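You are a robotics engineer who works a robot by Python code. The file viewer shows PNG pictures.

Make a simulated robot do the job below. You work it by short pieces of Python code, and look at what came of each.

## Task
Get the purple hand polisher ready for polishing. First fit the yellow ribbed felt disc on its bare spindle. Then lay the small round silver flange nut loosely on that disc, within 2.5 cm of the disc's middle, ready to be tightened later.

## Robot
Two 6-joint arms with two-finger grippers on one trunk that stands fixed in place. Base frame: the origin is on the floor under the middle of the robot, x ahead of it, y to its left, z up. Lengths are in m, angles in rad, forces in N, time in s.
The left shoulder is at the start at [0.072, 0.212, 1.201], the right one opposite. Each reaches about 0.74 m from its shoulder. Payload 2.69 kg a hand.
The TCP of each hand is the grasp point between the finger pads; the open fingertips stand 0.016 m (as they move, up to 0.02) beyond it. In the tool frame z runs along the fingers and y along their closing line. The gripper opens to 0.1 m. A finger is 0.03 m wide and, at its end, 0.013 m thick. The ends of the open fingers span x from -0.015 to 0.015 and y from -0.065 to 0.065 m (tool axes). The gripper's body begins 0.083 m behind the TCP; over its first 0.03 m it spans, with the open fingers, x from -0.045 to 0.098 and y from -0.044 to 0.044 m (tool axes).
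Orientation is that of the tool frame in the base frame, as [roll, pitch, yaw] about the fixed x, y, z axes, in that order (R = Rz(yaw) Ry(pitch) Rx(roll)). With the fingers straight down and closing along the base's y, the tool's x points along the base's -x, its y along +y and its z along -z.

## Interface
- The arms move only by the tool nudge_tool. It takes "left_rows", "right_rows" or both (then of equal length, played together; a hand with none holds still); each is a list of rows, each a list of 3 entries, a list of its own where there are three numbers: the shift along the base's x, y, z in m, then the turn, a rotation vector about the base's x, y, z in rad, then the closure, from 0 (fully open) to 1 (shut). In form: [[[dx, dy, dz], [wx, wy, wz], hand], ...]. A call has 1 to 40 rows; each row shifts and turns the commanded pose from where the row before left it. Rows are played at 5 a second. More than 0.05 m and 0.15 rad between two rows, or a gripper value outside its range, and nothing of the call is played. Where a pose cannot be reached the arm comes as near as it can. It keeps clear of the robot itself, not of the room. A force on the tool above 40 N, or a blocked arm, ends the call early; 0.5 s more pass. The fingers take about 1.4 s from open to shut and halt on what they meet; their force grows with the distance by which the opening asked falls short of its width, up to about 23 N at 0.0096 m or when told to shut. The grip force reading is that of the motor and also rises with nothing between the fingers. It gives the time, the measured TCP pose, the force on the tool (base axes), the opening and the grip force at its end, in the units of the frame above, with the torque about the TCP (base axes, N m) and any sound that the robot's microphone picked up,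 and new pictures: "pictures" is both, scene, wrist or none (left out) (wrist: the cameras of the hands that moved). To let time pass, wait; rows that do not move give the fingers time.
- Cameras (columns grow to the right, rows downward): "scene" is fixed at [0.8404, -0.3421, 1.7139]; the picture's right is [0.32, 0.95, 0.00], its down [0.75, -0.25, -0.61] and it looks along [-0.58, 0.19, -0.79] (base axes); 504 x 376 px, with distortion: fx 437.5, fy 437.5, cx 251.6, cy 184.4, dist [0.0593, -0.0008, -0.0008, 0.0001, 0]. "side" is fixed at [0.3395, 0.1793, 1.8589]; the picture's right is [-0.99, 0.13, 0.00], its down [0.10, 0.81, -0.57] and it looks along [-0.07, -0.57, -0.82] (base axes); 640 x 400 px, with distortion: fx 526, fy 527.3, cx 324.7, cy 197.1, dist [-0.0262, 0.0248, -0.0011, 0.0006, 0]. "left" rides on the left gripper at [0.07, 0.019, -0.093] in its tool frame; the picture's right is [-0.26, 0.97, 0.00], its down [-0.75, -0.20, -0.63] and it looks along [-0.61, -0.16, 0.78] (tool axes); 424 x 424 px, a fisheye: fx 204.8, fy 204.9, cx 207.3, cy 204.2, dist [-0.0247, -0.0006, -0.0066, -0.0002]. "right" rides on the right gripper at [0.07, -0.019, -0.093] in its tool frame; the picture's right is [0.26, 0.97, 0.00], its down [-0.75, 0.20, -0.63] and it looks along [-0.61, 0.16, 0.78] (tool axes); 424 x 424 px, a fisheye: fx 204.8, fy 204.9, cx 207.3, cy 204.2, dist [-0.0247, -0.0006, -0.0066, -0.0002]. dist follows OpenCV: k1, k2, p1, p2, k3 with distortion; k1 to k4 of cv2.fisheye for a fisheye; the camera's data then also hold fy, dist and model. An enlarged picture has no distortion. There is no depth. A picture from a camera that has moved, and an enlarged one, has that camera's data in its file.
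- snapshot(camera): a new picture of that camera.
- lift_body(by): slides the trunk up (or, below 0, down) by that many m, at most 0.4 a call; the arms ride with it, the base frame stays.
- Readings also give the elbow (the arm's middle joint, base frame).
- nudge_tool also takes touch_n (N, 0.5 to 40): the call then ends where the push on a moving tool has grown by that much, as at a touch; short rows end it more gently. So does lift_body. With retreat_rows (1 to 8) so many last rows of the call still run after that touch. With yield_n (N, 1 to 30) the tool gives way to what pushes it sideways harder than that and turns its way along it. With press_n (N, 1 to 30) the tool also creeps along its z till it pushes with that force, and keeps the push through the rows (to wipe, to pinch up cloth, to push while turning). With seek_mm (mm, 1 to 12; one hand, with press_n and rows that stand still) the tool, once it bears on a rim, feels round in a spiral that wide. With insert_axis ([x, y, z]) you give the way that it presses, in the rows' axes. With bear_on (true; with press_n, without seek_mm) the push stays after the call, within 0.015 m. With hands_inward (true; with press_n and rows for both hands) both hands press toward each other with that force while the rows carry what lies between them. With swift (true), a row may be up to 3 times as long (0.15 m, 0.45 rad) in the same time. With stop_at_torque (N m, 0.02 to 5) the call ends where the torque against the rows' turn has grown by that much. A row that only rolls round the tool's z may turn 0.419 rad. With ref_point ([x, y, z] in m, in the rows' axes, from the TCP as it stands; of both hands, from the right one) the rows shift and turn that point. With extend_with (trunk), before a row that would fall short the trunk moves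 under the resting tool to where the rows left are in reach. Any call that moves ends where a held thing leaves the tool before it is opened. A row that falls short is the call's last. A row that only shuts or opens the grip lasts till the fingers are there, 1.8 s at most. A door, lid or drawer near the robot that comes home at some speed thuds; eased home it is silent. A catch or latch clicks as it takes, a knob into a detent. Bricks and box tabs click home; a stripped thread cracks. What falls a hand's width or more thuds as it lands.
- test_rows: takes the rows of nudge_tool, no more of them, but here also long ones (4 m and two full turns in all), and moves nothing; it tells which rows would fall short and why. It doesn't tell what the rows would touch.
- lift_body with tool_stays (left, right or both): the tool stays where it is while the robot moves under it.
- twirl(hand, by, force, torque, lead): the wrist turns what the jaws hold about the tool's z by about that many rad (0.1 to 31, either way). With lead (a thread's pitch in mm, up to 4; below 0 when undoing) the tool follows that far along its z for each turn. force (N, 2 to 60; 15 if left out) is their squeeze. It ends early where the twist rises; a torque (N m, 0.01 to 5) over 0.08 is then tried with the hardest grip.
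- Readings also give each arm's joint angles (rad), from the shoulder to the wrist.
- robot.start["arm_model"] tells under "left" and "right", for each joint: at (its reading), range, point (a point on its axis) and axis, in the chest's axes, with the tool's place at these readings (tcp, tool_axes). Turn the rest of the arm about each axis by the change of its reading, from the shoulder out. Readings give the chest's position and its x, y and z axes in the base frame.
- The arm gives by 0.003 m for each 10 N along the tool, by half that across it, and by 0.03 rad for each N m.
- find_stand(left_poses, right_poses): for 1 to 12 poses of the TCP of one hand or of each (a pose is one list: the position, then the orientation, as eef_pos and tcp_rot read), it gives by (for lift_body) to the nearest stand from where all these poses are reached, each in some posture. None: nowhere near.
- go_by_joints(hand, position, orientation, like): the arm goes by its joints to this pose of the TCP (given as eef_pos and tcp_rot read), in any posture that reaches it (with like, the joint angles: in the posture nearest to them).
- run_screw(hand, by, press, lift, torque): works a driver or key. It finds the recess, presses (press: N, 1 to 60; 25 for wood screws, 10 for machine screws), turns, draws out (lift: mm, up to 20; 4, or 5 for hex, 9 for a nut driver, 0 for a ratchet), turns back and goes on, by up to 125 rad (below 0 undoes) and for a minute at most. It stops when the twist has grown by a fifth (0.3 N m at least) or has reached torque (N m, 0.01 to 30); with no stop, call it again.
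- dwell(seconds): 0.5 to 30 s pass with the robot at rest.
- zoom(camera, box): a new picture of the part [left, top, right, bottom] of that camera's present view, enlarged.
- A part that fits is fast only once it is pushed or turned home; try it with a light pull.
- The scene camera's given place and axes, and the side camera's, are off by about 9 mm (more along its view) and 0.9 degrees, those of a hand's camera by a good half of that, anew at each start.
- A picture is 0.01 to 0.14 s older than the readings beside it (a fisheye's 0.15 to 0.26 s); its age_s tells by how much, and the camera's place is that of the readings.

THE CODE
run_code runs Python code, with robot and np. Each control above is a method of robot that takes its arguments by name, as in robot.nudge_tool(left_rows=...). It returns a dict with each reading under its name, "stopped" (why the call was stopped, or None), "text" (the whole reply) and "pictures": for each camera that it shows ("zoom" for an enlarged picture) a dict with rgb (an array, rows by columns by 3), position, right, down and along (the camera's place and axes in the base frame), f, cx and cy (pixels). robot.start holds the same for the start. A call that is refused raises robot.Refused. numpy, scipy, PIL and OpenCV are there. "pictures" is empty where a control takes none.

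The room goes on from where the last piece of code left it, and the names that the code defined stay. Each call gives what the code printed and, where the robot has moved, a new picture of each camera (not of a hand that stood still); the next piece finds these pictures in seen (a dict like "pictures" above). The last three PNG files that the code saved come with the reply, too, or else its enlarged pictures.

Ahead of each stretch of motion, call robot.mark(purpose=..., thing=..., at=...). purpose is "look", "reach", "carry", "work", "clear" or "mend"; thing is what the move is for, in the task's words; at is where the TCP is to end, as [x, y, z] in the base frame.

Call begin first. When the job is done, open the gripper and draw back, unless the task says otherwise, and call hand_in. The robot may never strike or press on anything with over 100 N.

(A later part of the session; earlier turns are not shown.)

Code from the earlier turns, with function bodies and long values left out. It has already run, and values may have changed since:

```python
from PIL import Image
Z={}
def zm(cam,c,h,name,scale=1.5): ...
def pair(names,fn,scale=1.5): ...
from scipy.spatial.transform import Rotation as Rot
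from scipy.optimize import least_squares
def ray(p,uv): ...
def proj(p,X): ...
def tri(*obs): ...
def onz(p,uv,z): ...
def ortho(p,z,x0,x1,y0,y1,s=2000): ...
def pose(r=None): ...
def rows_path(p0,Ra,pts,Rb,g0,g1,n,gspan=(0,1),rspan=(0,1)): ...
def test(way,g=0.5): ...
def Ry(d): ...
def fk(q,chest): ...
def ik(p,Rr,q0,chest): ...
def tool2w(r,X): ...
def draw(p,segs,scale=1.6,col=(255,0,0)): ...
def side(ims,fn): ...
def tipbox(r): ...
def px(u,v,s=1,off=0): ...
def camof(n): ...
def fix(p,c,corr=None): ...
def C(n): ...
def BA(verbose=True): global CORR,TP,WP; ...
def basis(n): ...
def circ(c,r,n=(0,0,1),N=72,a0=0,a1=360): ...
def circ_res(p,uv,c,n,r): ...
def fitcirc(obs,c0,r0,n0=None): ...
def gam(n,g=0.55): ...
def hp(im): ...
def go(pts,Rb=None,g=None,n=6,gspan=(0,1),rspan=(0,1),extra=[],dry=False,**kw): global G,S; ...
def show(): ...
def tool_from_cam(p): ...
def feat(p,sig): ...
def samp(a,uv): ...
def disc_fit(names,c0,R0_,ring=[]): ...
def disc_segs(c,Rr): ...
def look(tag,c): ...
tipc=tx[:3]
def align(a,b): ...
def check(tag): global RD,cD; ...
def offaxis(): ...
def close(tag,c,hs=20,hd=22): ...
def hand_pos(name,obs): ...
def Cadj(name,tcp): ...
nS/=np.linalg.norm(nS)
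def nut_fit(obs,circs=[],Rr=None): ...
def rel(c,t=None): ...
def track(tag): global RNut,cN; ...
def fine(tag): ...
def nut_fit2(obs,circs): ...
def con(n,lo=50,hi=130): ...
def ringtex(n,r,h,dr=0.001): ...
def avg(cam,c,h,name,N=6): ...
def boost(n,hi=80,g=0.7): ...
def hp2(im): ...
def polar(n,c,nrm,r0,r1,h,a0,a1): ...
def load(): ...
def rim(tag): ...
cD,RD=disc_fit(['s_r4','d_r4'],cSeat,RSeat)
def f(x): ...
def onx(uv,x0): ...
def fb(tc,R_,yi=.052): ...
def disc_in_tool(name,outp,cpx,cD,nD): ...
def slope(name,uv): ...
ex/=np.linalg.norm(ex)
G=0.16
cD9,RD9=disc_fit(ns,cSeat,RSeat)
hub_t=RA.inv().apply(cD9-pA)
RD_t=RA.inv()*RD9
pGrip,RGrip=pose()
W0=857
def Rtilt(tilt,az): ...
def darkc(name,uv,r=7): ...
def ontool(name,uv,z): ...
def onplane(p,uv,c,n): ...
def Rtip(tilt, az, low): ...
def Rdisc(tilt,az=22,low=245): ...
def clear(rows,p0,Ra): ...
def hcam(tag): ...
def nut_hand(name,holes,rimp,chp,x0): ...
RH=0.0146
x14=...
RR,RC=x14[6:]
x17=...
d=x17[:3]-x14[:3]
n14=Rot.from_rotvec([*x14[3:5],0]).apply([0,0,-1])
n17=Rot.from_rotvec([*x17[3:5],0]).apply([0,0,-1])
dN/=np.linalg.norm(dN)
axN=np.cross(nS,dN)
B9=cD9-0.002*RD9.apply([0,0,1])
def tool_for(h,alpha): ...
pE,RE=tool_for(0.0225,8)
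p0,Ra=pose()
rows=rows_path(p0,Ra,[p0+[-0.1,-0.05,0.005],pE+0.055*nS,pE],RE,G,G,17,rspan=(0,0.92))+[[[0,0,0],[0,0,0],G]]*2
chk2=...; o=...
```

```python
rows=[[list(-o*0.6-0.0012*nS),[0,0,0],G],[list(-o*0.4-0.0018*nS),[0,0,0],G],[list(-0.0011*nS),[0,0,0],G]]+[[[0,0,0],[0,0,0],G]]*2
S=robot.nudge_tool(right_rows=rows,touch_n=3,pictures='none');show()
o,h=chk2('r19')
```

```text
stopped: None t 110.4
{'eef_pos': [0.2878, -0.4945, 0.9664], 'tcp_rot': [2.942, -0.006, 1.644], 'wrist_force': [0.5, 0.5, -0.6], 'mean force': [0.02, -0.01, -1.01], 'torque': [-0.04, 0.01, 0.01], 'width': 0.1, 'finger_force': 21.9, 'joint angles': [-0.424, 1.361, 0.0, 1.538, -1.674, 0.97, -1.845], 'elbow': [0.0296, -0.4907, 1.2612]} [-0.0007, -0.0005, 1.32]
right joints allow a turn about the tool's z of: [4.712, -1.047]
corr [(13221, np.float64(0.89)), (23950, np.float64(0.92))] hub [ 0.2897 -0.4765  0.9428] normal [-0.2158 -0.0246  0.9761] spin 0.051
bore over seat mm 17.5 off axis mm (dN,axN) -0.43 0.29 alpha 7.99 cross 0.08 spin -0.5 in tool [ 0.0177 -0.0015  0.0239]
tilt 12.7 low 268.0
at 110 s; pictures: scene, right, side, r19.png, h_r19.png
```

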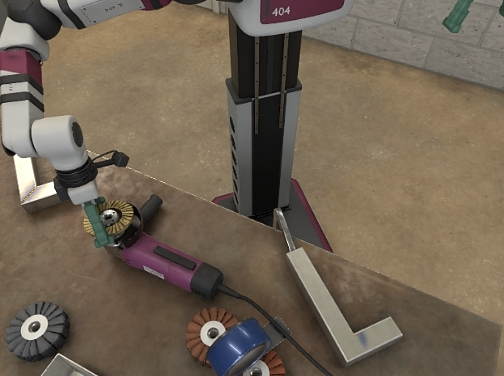

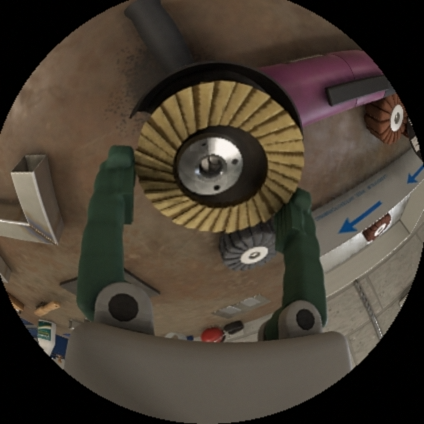

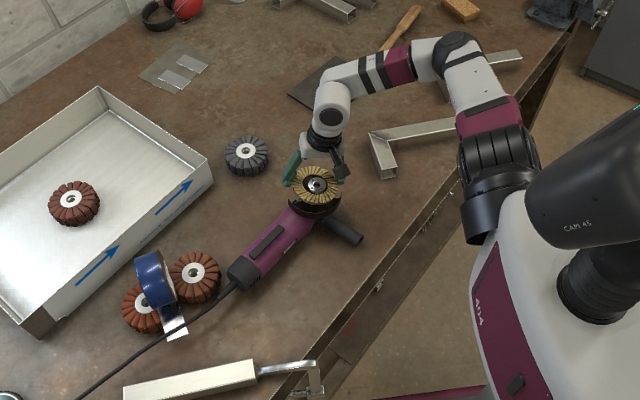

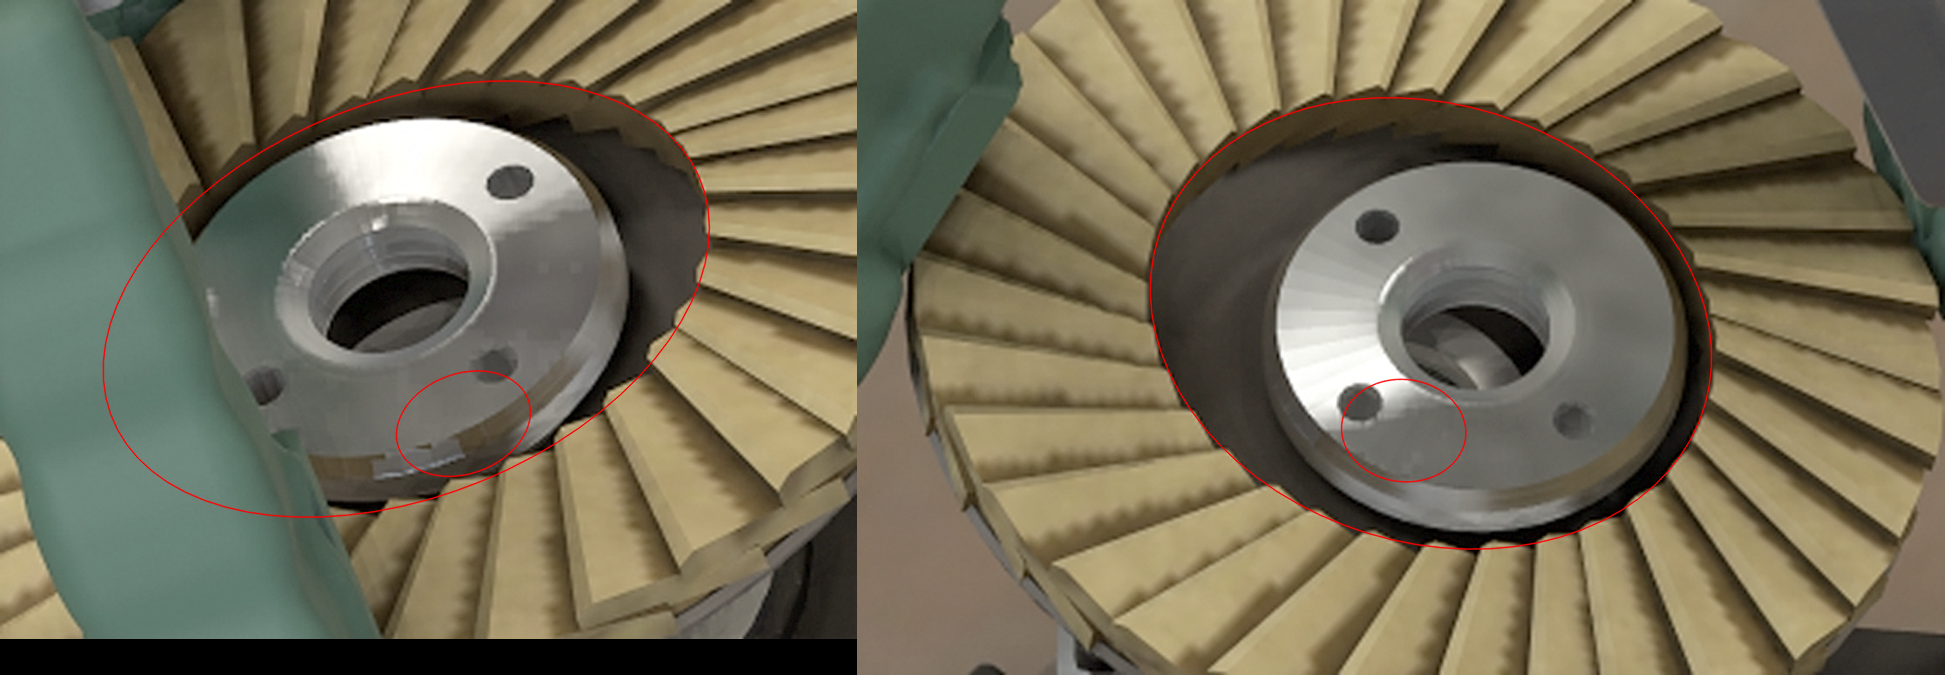

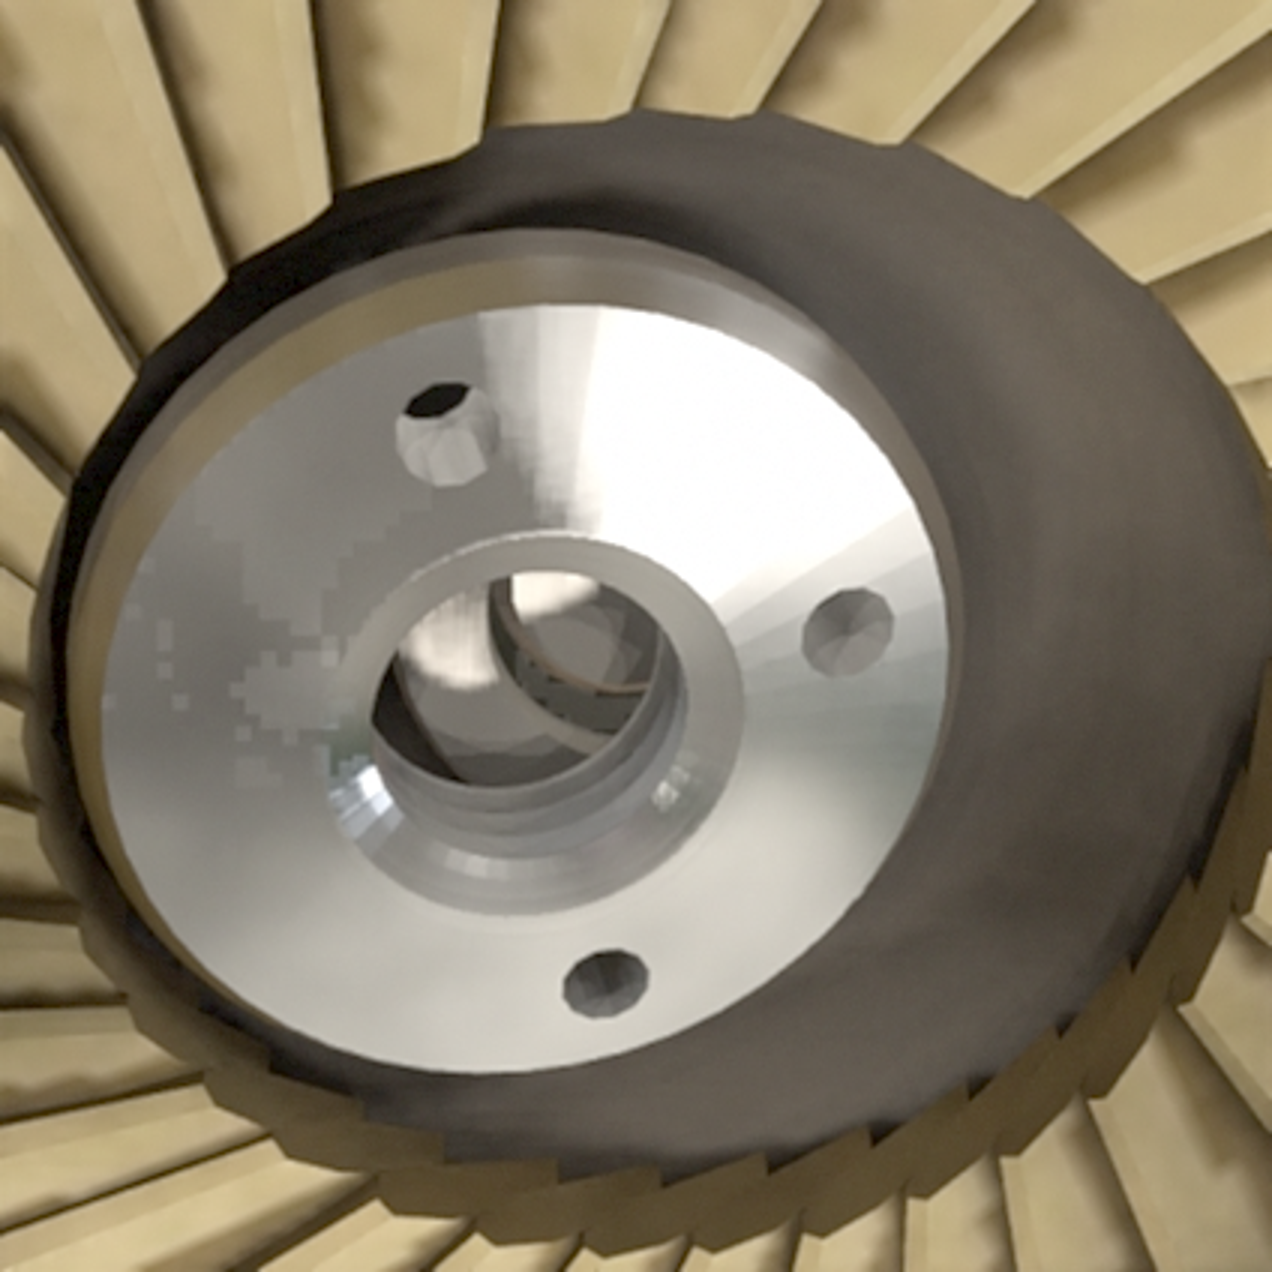

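```python
rows=[[list(0.0006*dN-0.0003*axN-0.001*nS),[0,0,0],G]]+[[list(-0.00175*nS+0.00005*dN),[0,0,0],G]]*4+[[[0,0,0],[0,0,0],G]]*2
S=robot.nudge_tool(right_rows=rows,touch_n=4,pictures='none');show()
o,h=chk2('r20')
```

```text
stopped: None t 112.0
{'eef_pos': [0.2861, -0.4949, 0.9596], 'tcp_rot': [2.942, -0.006, 1.644], 'wrist_force': [0.0, -0.1, -1.5], 'mean force': [0.14, -0.54, -0.89], 'torque': [0.0, 0.0, -0.02], 'width': 0.1, 'finger_force': 22.0, 'joint angles': [-0.408, 1.33, 0.0, 1.524, -1.7, 0.981, -1.855], 'elbow': [0.0285, -0.4898, 1.2524]} [-0.0007, -0.0004, 1.32]
right joints allow a turn about the tool's z of: [4.712, -1.047]
corr [(13556, np.float64(0.89)), (23988, np.float64(0.92))] hub [ 0.2895 -0.4765  0.9356] normal [-0.2121 -0.0227  0.977 ] spin 0.05
bore over seat mm 10.4 off axis mm (dN,axN) 0.27 -0.09 alpha 7.75 cross 0.1 spin -0.56 in tool [ 0.0179 -0.0001  0.0245]
tilt 12.7 low 268.0
at 112 s; pictures: scene, right, side, r20.png, h_r20.png
```

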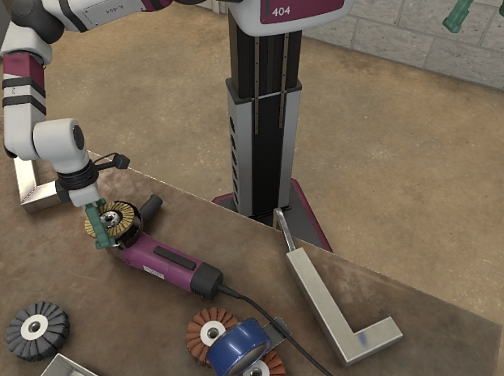

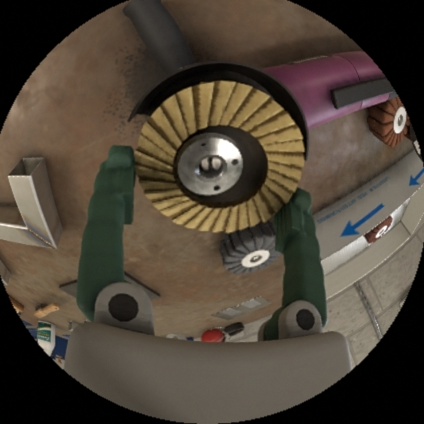

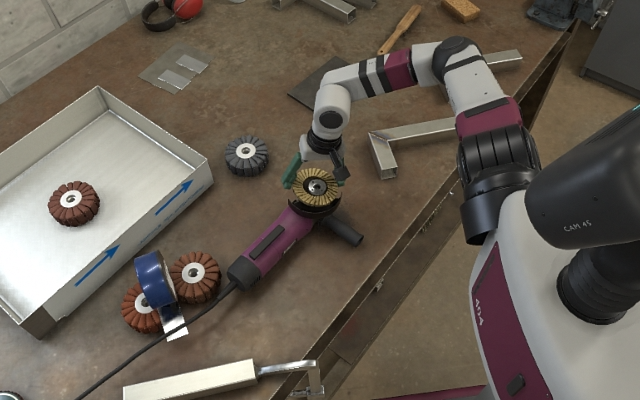

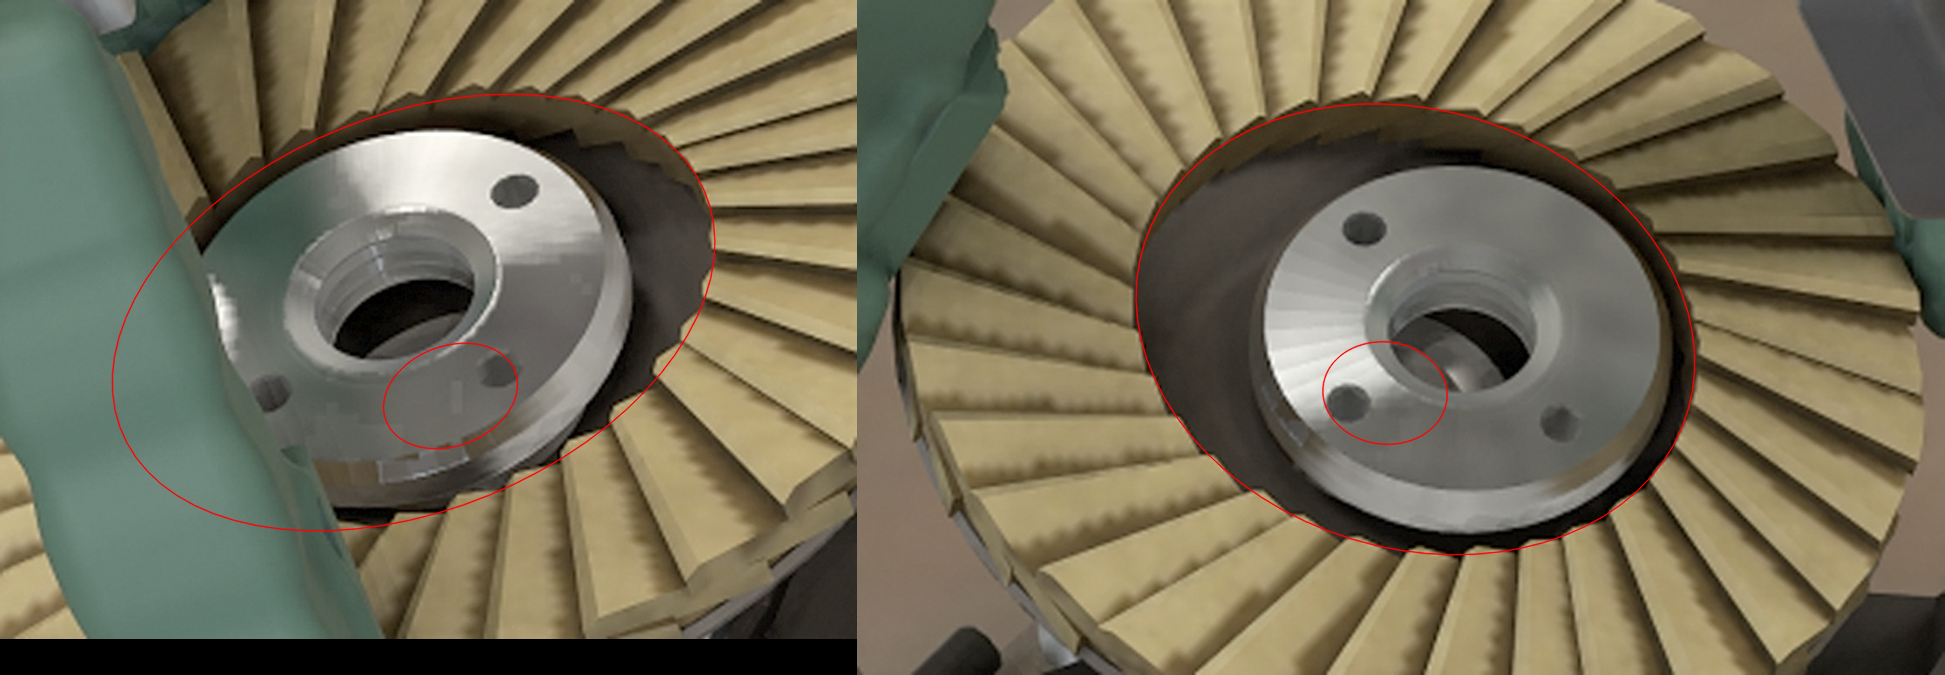

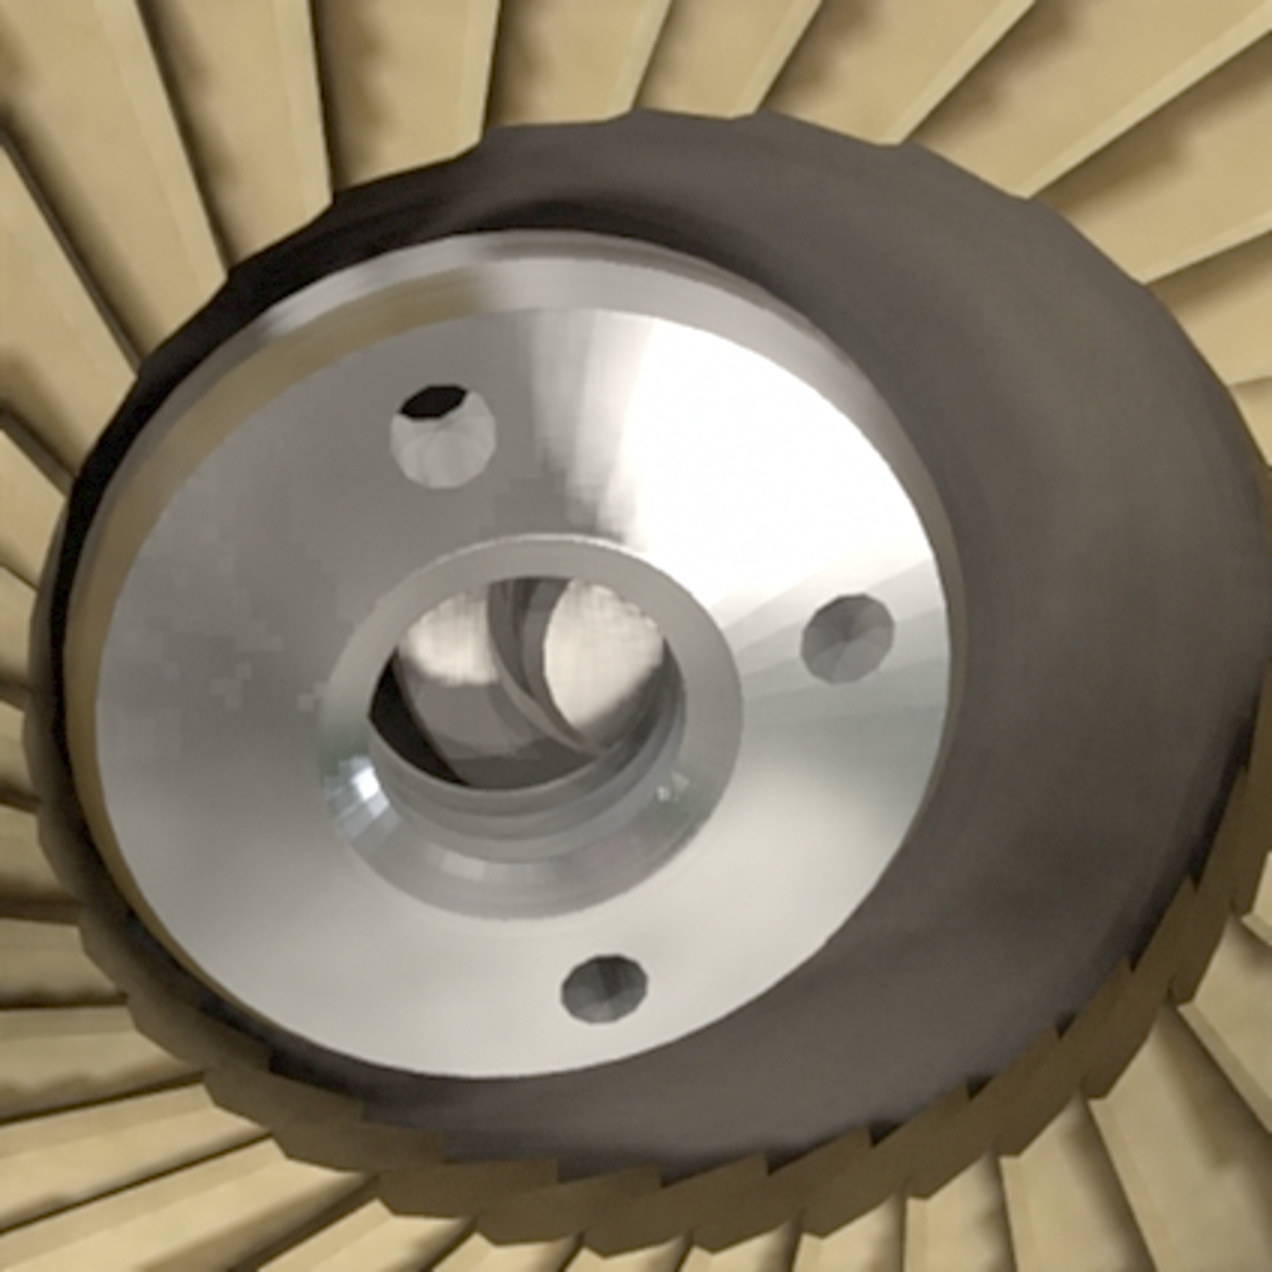

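```python
wp=[(0.0104,7.8),(0.0088,7.6),(0.0073,6.0),(0.0058,3.8),(0.0043,1.5),(0.003,0)]
PP=[tool_for(*w_) for w_ in wp]
rows=[[list(b[0]-a[0]),list((b[1]*a[1].inv()).as_rotvec()),G] for a,b in zip(PP,PP[1:])]+[[[0,0,0],[0,0,0],G]]*2
S=robot.nudge_tool(right_rows=rows,touch_n=6,pictures='none');show()
o,h=chk2('r21')
```

```text
stopped: None t 113.6
{'eef_pos': [0.2916, -0.4948, 0.955], 'tcp_rot': [3.074, 0.032, 1.646], 'wrist_force': [0.4, 0.3, -1.0], 'mean force': [-0.18, 0.37, -1.2], 'torque': [-0.01, -0.03, 0.01], 'width': 0.1, 'finger_force': 22.3, 'joint angles': [-0.253, 1.251, 0.0, 1.494, -1.88, 1.232, -1.796], 'elbow': [0.0511, -0.4852, 1.2286]} [-0.0008, -0.0003, 1.32]
right joints allow a turn about the tool's z of: [4.712, -1.222]
corr [(11670, np.float64(0.89)), (21768, np.float64(0.93))] hub [ 0.2911 -0.477   0.9286] normal [-0.0856  0.0293  0.9959] spin 0.055
bore over seat mm 3.2 off axis mm (dN,axN) -0.22 0.56 alpha -0.17 cross 0.38 spin -0.08 in tool [ 0.0186 -0.001   0.0258]
tilt 5.3 low 295.0
at 114 s; pictures: scene, right, side, r21.png, h_r21.png
```

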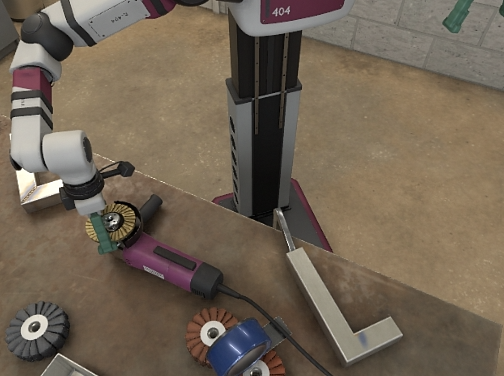

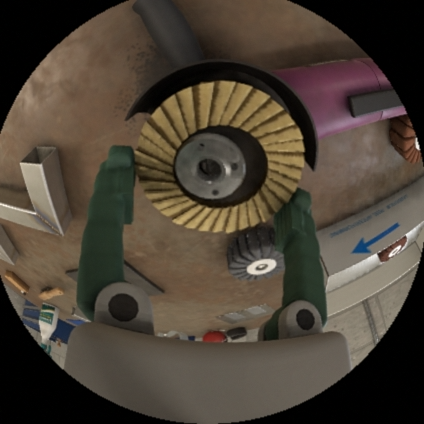

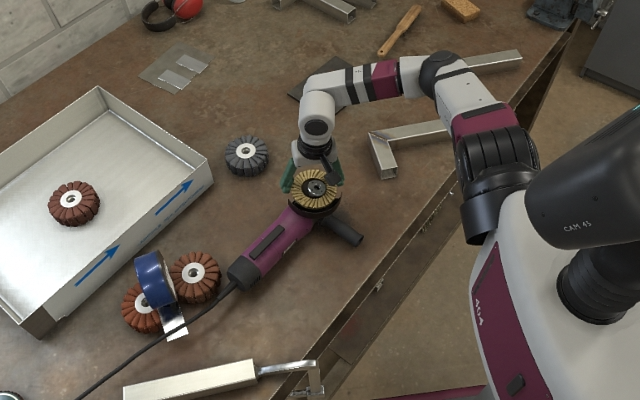

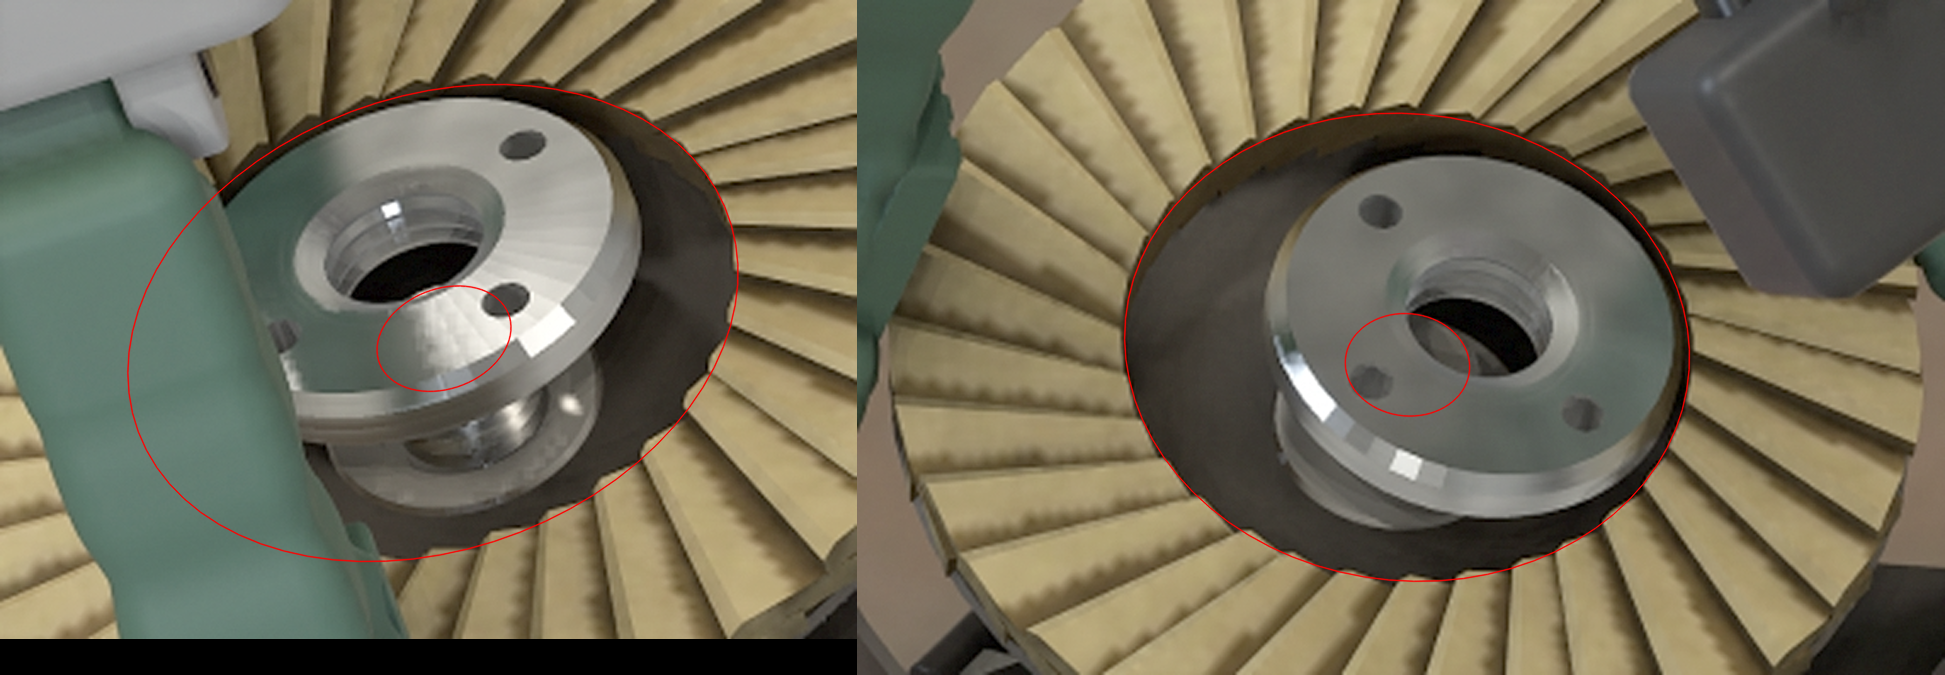

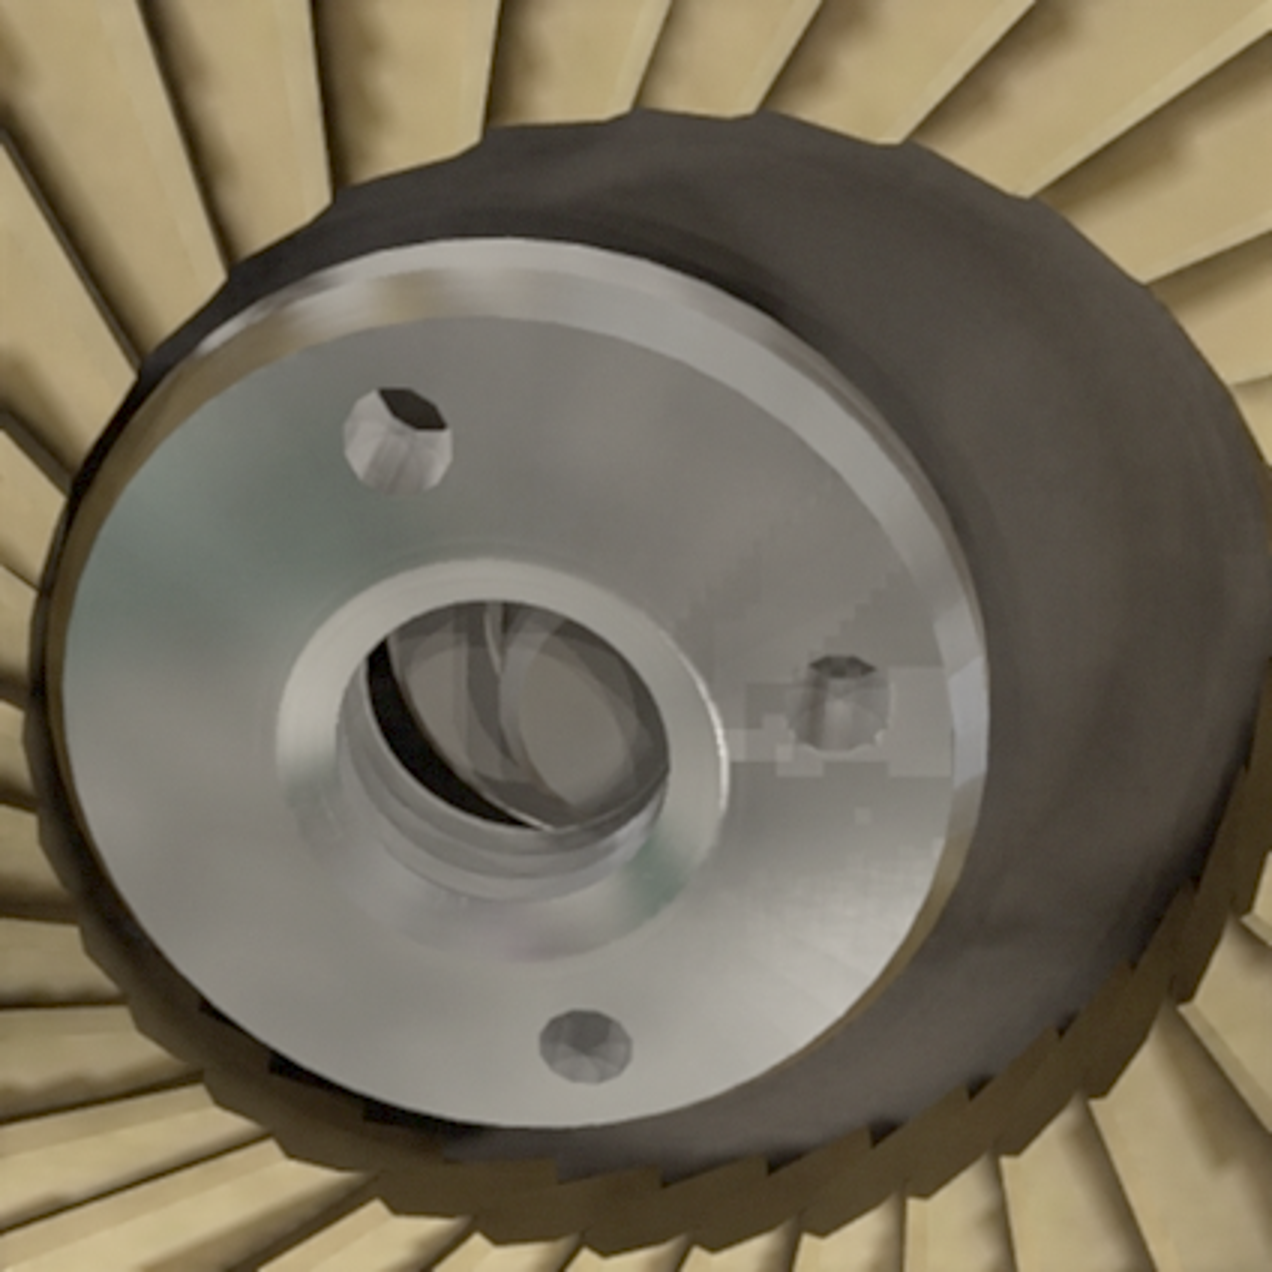

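```python
robot.mark(purpose='work',thing='yellow felt disc',at=list(pGrip.round(4)))
rows=[[list(-0.0013*nS-0.6*o),[0,0,0],G]]+[[list(-0.0013*nS),[0,0,0],G]]*5+[[[0,0,0],[0,0,0],G]]*2
S=robot.nudge_tool(right_rows=rows,touch_n=8,pictures='none');show()
o,h=chk2('r22')
```

```text
stopped: stopped in row 6 (right hand): the force on the tool changed by as much as was asked; the commanded pose now lies on the row's line, as far along as the tool got t 115.4
{'eef_pos': [0.2915, -0.4943, 0.9502], 'tcp_rot': [3.077, 0.032, 1.648], 'wrist_force': [-1.5, -1.8, 0.6], 'torque': [-0.02, 0.1, -0.02], 'width': 0.1, 'finger_force': 21.8, 'joint angles': [-0.246, 1.237, 0.0, 1.489, -1.894, 1.241, -1.799], 'elbow': [0.0498, -0.4867, 1.2255]} [-0.0013, -0.0007, 1.3209]
right joints allow a turn about the tool's z of: [4.712, -1.222]
heard: snap
stopped in row 6 (right hand): the force on the tool changed by as much as was asked; the commanded pose now lies on the row's line, as far along as the tool got
corr [(12014, np.float64(0.91)), (22059, np.float64(0.92))] hub [ 0.2907 -0.4766  0.9254] normal [-0.0842  0.0277  0.9961] spin 0.056
bore over seat mm 0.0 off axis mm (dN,axN) 0.2 -0.05 alpha -0.22 cross 0.26 spin -0.02 in tool [ 0.0184 -0.001   0.0242]
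tilt 5.2 low 296.0
at 115 s; pictures: scene, right, side, r22.png, h_r22.png
```

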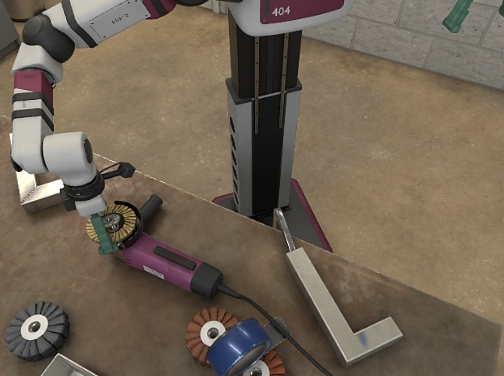

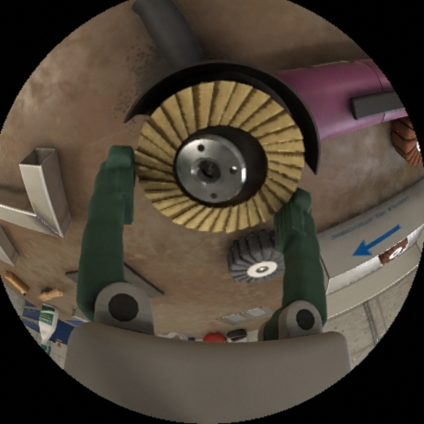

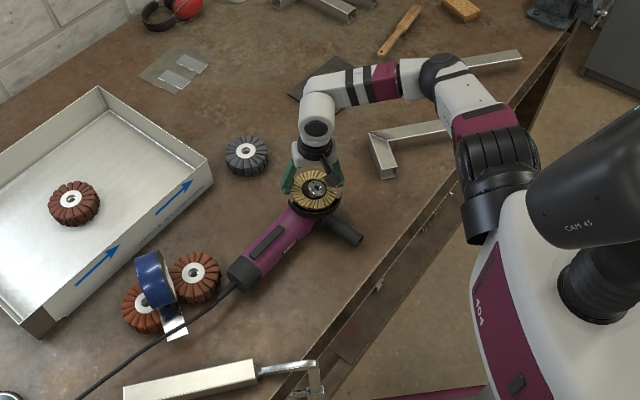

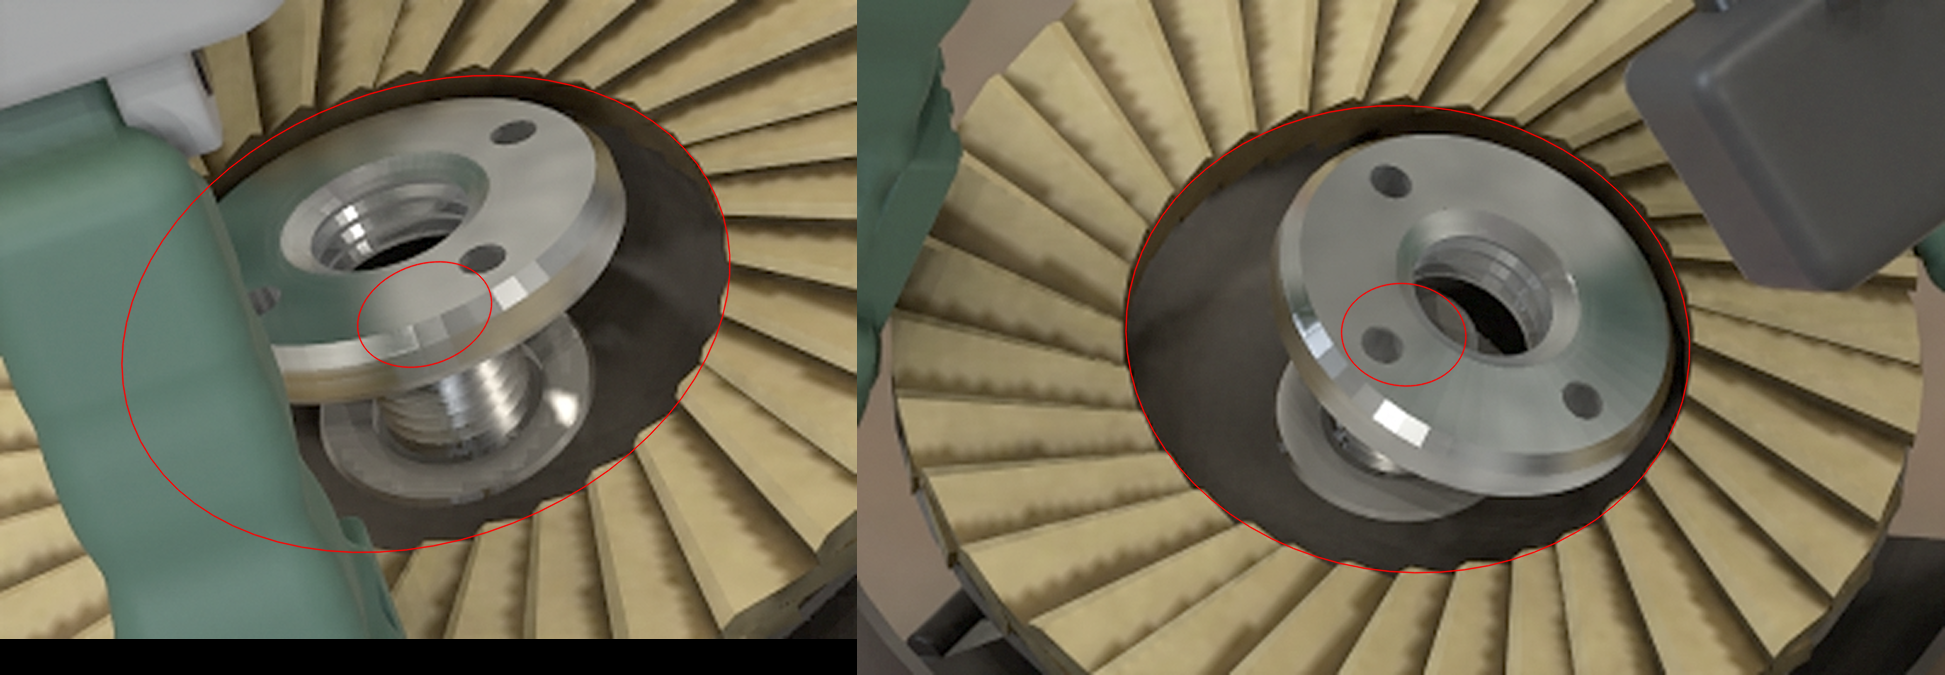

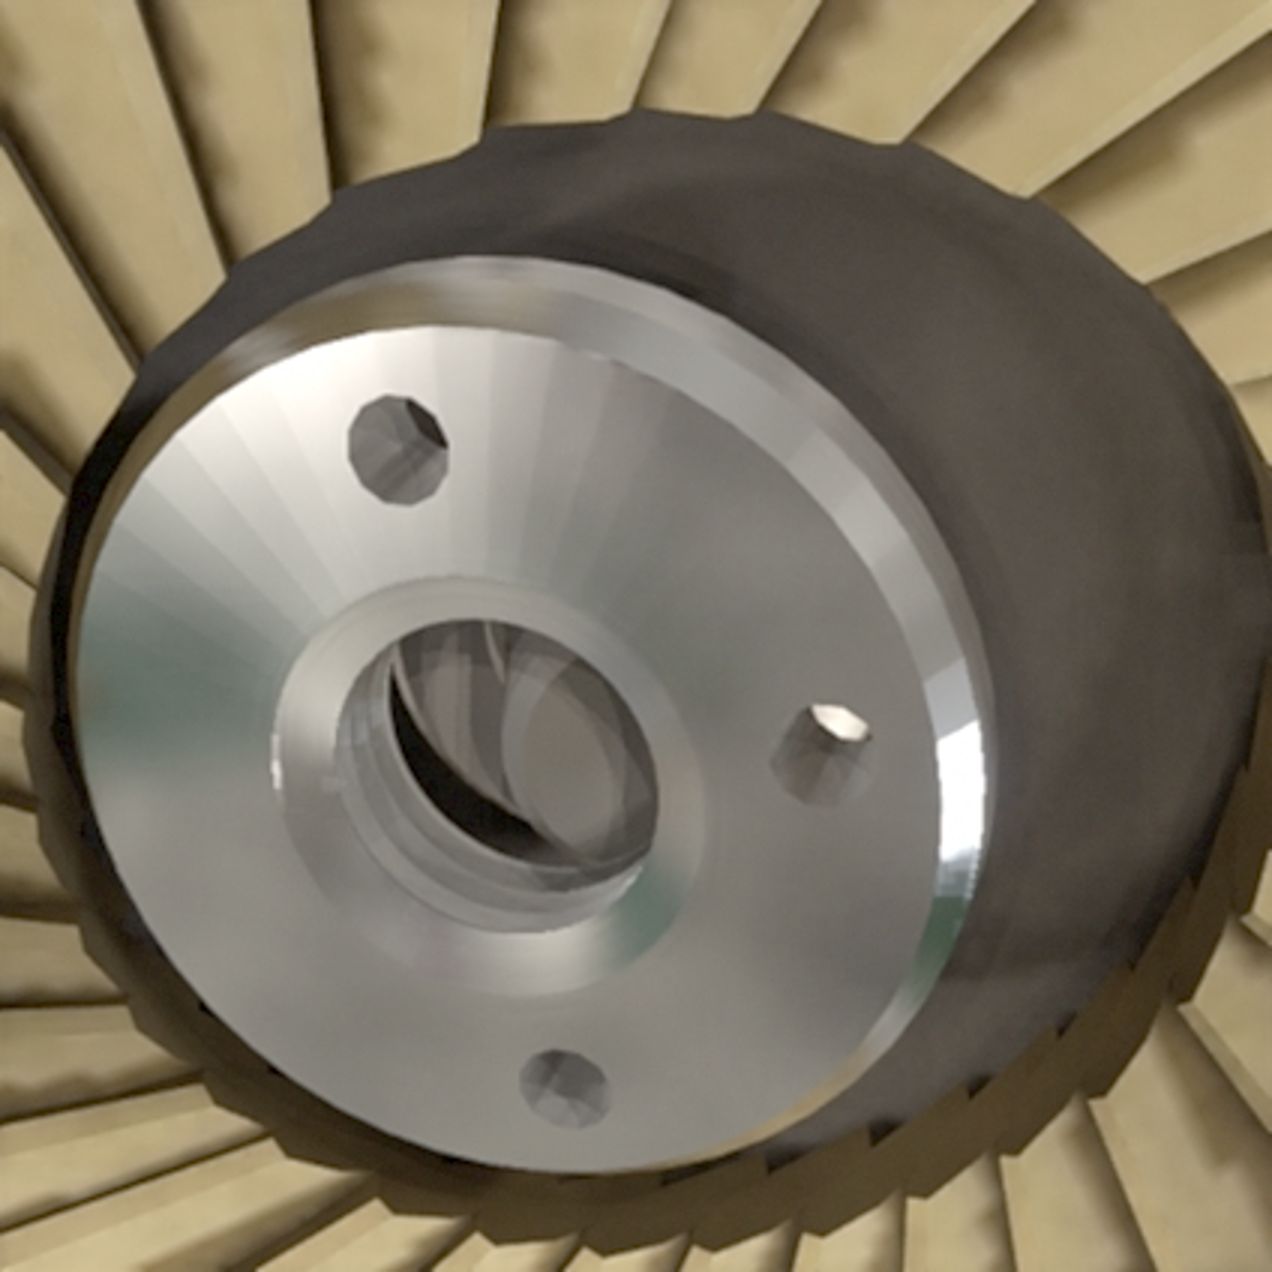

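```python
x22=nut_hand('r_r22',[(398,450),(822,755),(565,1087)],[(80,680),(140,478),(280,355),(440,325),(660,390),(840,540),(938,780),(915,950),(790,1105),(590,1170),(380,1125),(190,975)],[(272,760),(320,630),(460,574),(620,635),(708,800),(670,935),(530,997),(360,930)],[.0165,-.006,.009,-.3,.1,-.5])
n22=Rot.from_rotvec([*x22[3:5],0]).apply([0,0,-1]);print('tilt rel',np.degrees(np.arccos(n22@n14)),'low dir in tool',np.degrees(np.arctan2(*(n22-n14*(n22@n14))[1::-1]))%360,'top centre shift',((x22[:3]-x14[:3])*1000).round(1))
# stereo
def nut_st(ns,obs,c0,R0_):
    def f(x):
        Rn_=Rot.from_rotvec(x[3:]);n=Rn_.apply([0,0,1]);r=[]
        for nm,off,holes,rimp in obs:
            p=C(nm)
            for k,h_ in holes.items():
                a=k*np.pi/2;r+=list((proj(p,x[:3]+Rn_.apply([RH*np.cos(a),RH*np.sin(a),0]))[0]-px(*h_,1.7,off))*1.6e-4)
            r+=[circ_res(p,px(*u,1.7,off),x[:3],n,0.019) for u in rimp]
        return np.array(r)
    s=least_squares(f,np.r_[c0,R0_.as_rotvec()],x_scale=[.001]*3+[.02]*3);Rn_=Rot.from_rotvec(s.x[3:]);c=s.x[:3];n=Rn_.apply([0,0,1])
    d=c-tipc;ld=n-(n@nS)*nS
    print('rms',(np.sqrt((s.fun**2).mean())*1000).round(2),'top centre',c.round(4),'over tip',round(d@nS*1000,1),'off axis',((d-(d@nS)*nS)*1000).round(1),'tilt vs spindle',np.degrees(np.arccos(n@nS)).round(1),'low az',(np.degrees(np.arctan2(ld[1],ld[0]))%360).round(1),'tilt vs level',np.degrees(np.arccos(n[2])).round(1))
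    return c,Rn_
cK,RK=nut_st(None,[('s_r22',0,{1:(482,259),2:(514,132)},[(596,160),(560,110),(480,98),(300,148),(560,235),(450,310),(300,345)]),('d_r22',W0,{0:(1391,181),1:(1381,345),2:(1582,400)},[(1301,240),(1330,165),(1420,135),(1560,175),(1650,270),(1668,350),(1620,435),(1530,452),(1400,400),(1320,315)])],tipc+[-.007,-.002,.006],Rot.from_rotvec([0,-.4,0])*Rot.from_rotvec([0,0,-.9]))
nK=RK.apply([0,0,1])
side([draw(gam(k,.7),[circ(cK,0.019,nK),circ(cK-0.002*nK,0.0202,nK),circ(cK-0.0071*nK,0.0202,nK)],1.7) for k in ['s_r22','d_r22']],'r22b.png')
_=zm('right',(218,165),90,'r_tmp')
```

```text
r_r22 [ 0.0177 -0.0084  0.0064 -0.3564  0.0429 -0.5417] rms mm 0.18
tilt rel 19.612616465575318 low dir in tool 263.36229138720194 top centre shift [ -0.4  -7.9 -11.2]
rms 0.19 top centre [ 0.2818 -0.4776  0.9428] over tip 4.9 off axis [-7.8 -1.1 -0.6] tilt vs spindle 19.0 low az 189.3 tilt vs level 23.6
at 115 s; pictures: r22b.png
```

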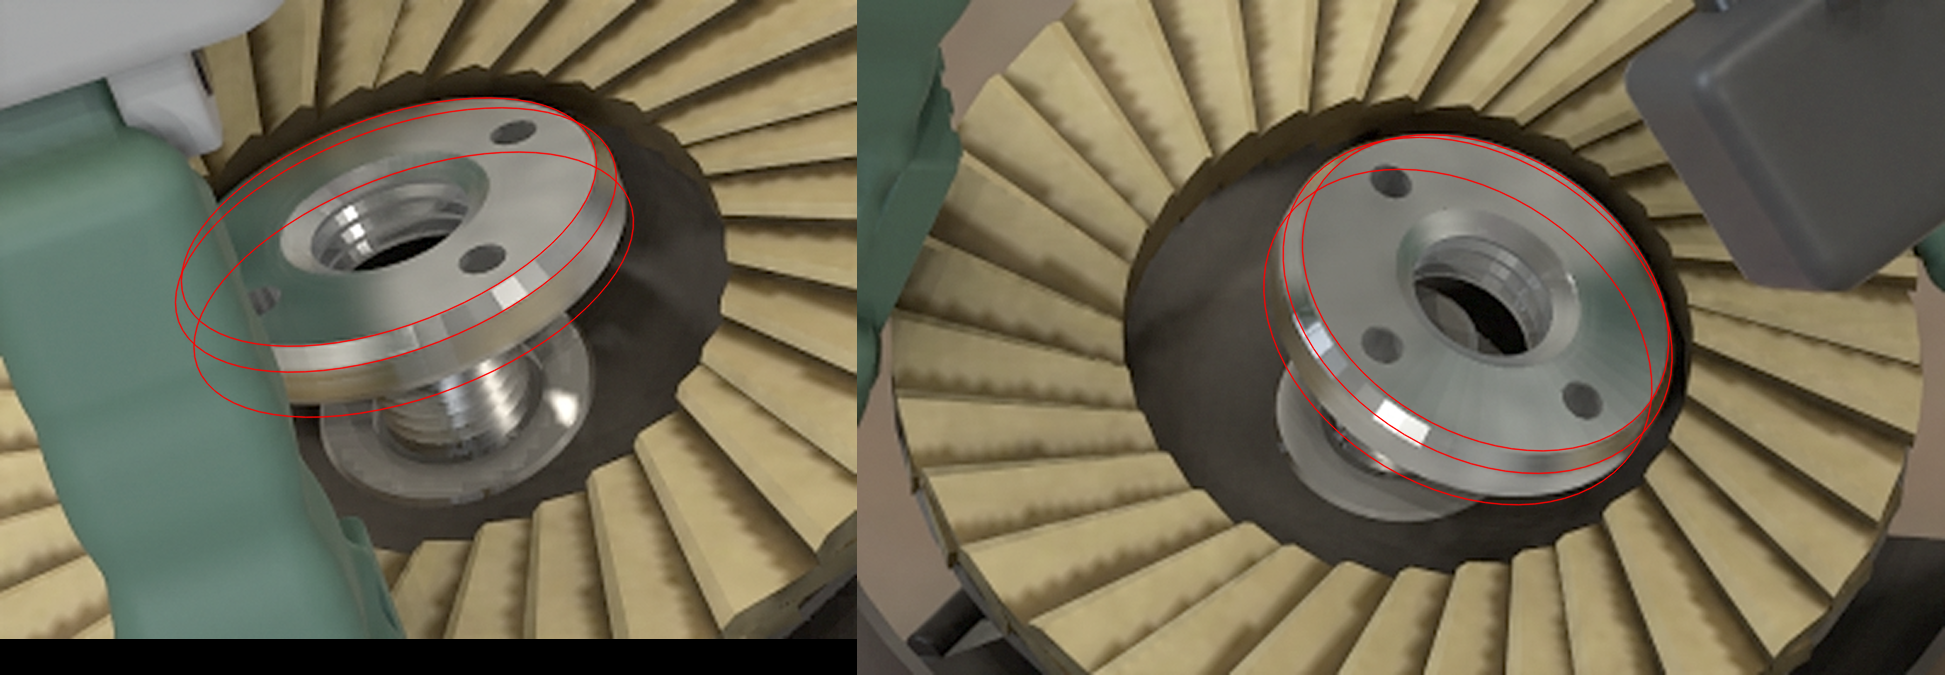

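```python
du=np.array([np.cos(np.radians(188.7)),np.sin(np.radians(188.7)),0]);du-=(du@nS)*nS;du/=np.linalg.norm(du)
zt=np.array([0.076,-0.026,0]);zt[2]=-np.sqrt(1-zt@zt);xt=-du-(-du@zt)*zt;xt/=np.linalg.norm(xt);RNg=Rot.from_matrix(np.stack([xt,np.cross(zt,xt),zt],1))
pNg=np.array([0.2895,-0.4765,0.9655])+0.00975*du;pHov=pNg+0.009*nS
robot.mark(purpose='reach',thing='silver flange nut',at=list(pNg.round(4)))
p0,Ra=pose()
pre=[[[0,0,0],[0,0,0],0],[list(-0.005*ex),[0,0,0],0],[list(-0.007*ex+0.002*nS),[0,0,0],0],[list(-0.003*ex+0.009*nS),[0,0,0],0],[list(0.001*ex+0.012*nS),[0,0,0],0]]
p1=p0+sum(np.array(r[0]) for r in pre)
body=rows_path(p1,Ra,[p1+0.014*nS+0.003*ex,pHov+0.014*nS,pHov],RNg,0,0.46,14,(0.35,0.95),(0,0.92))
rows=pre+body+[[[0,0,0],[0,0,0],0.46]]*2
print('max turn',max(np.linalg.norm(r[1]) for r in rows))
# finger clearance over the seat plane and from the nut
pp,Rp=p0.copy(),Ra
for r in rows:
    pp=pp+r[0];Rp=Rot.from_rotvec(r[1])*Rp;w_=0.05*(1-r[2])
    X=pp+Rp.apply([[x_,sy*(w_+dy),0.026] for x_ in np.linspace(-.016,.016,5) for sy in(1,-1) for dy in (0,.007,.015)])
    Nn=circ(cK,0.0202,nK);print((round(float(((X-tipc)@nS).min()*1000)),round(float(np.linalg.norm(X[:,None]-Nn[None],axis=2).min()*1000))),end='')
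print(robot.test_rows(right_rows=rows)['text'].split('\nat ')[0])
```

```text
max turn 0.15885237305762545
(-16, 26)(-16, 26)(-14, 27)(-5, 26)(7, 27)(8, 26)(10, 25)(12, 24)(15, 23)(17, 23)(18, 21)(19, 20)(19, 19)(19, 18)(17, 17)(15, 14)(13, 12)(11, 9)(10, 8)(10, 8)(10, 8)every row is in reach
at 115 s; pictures: scene, side
```

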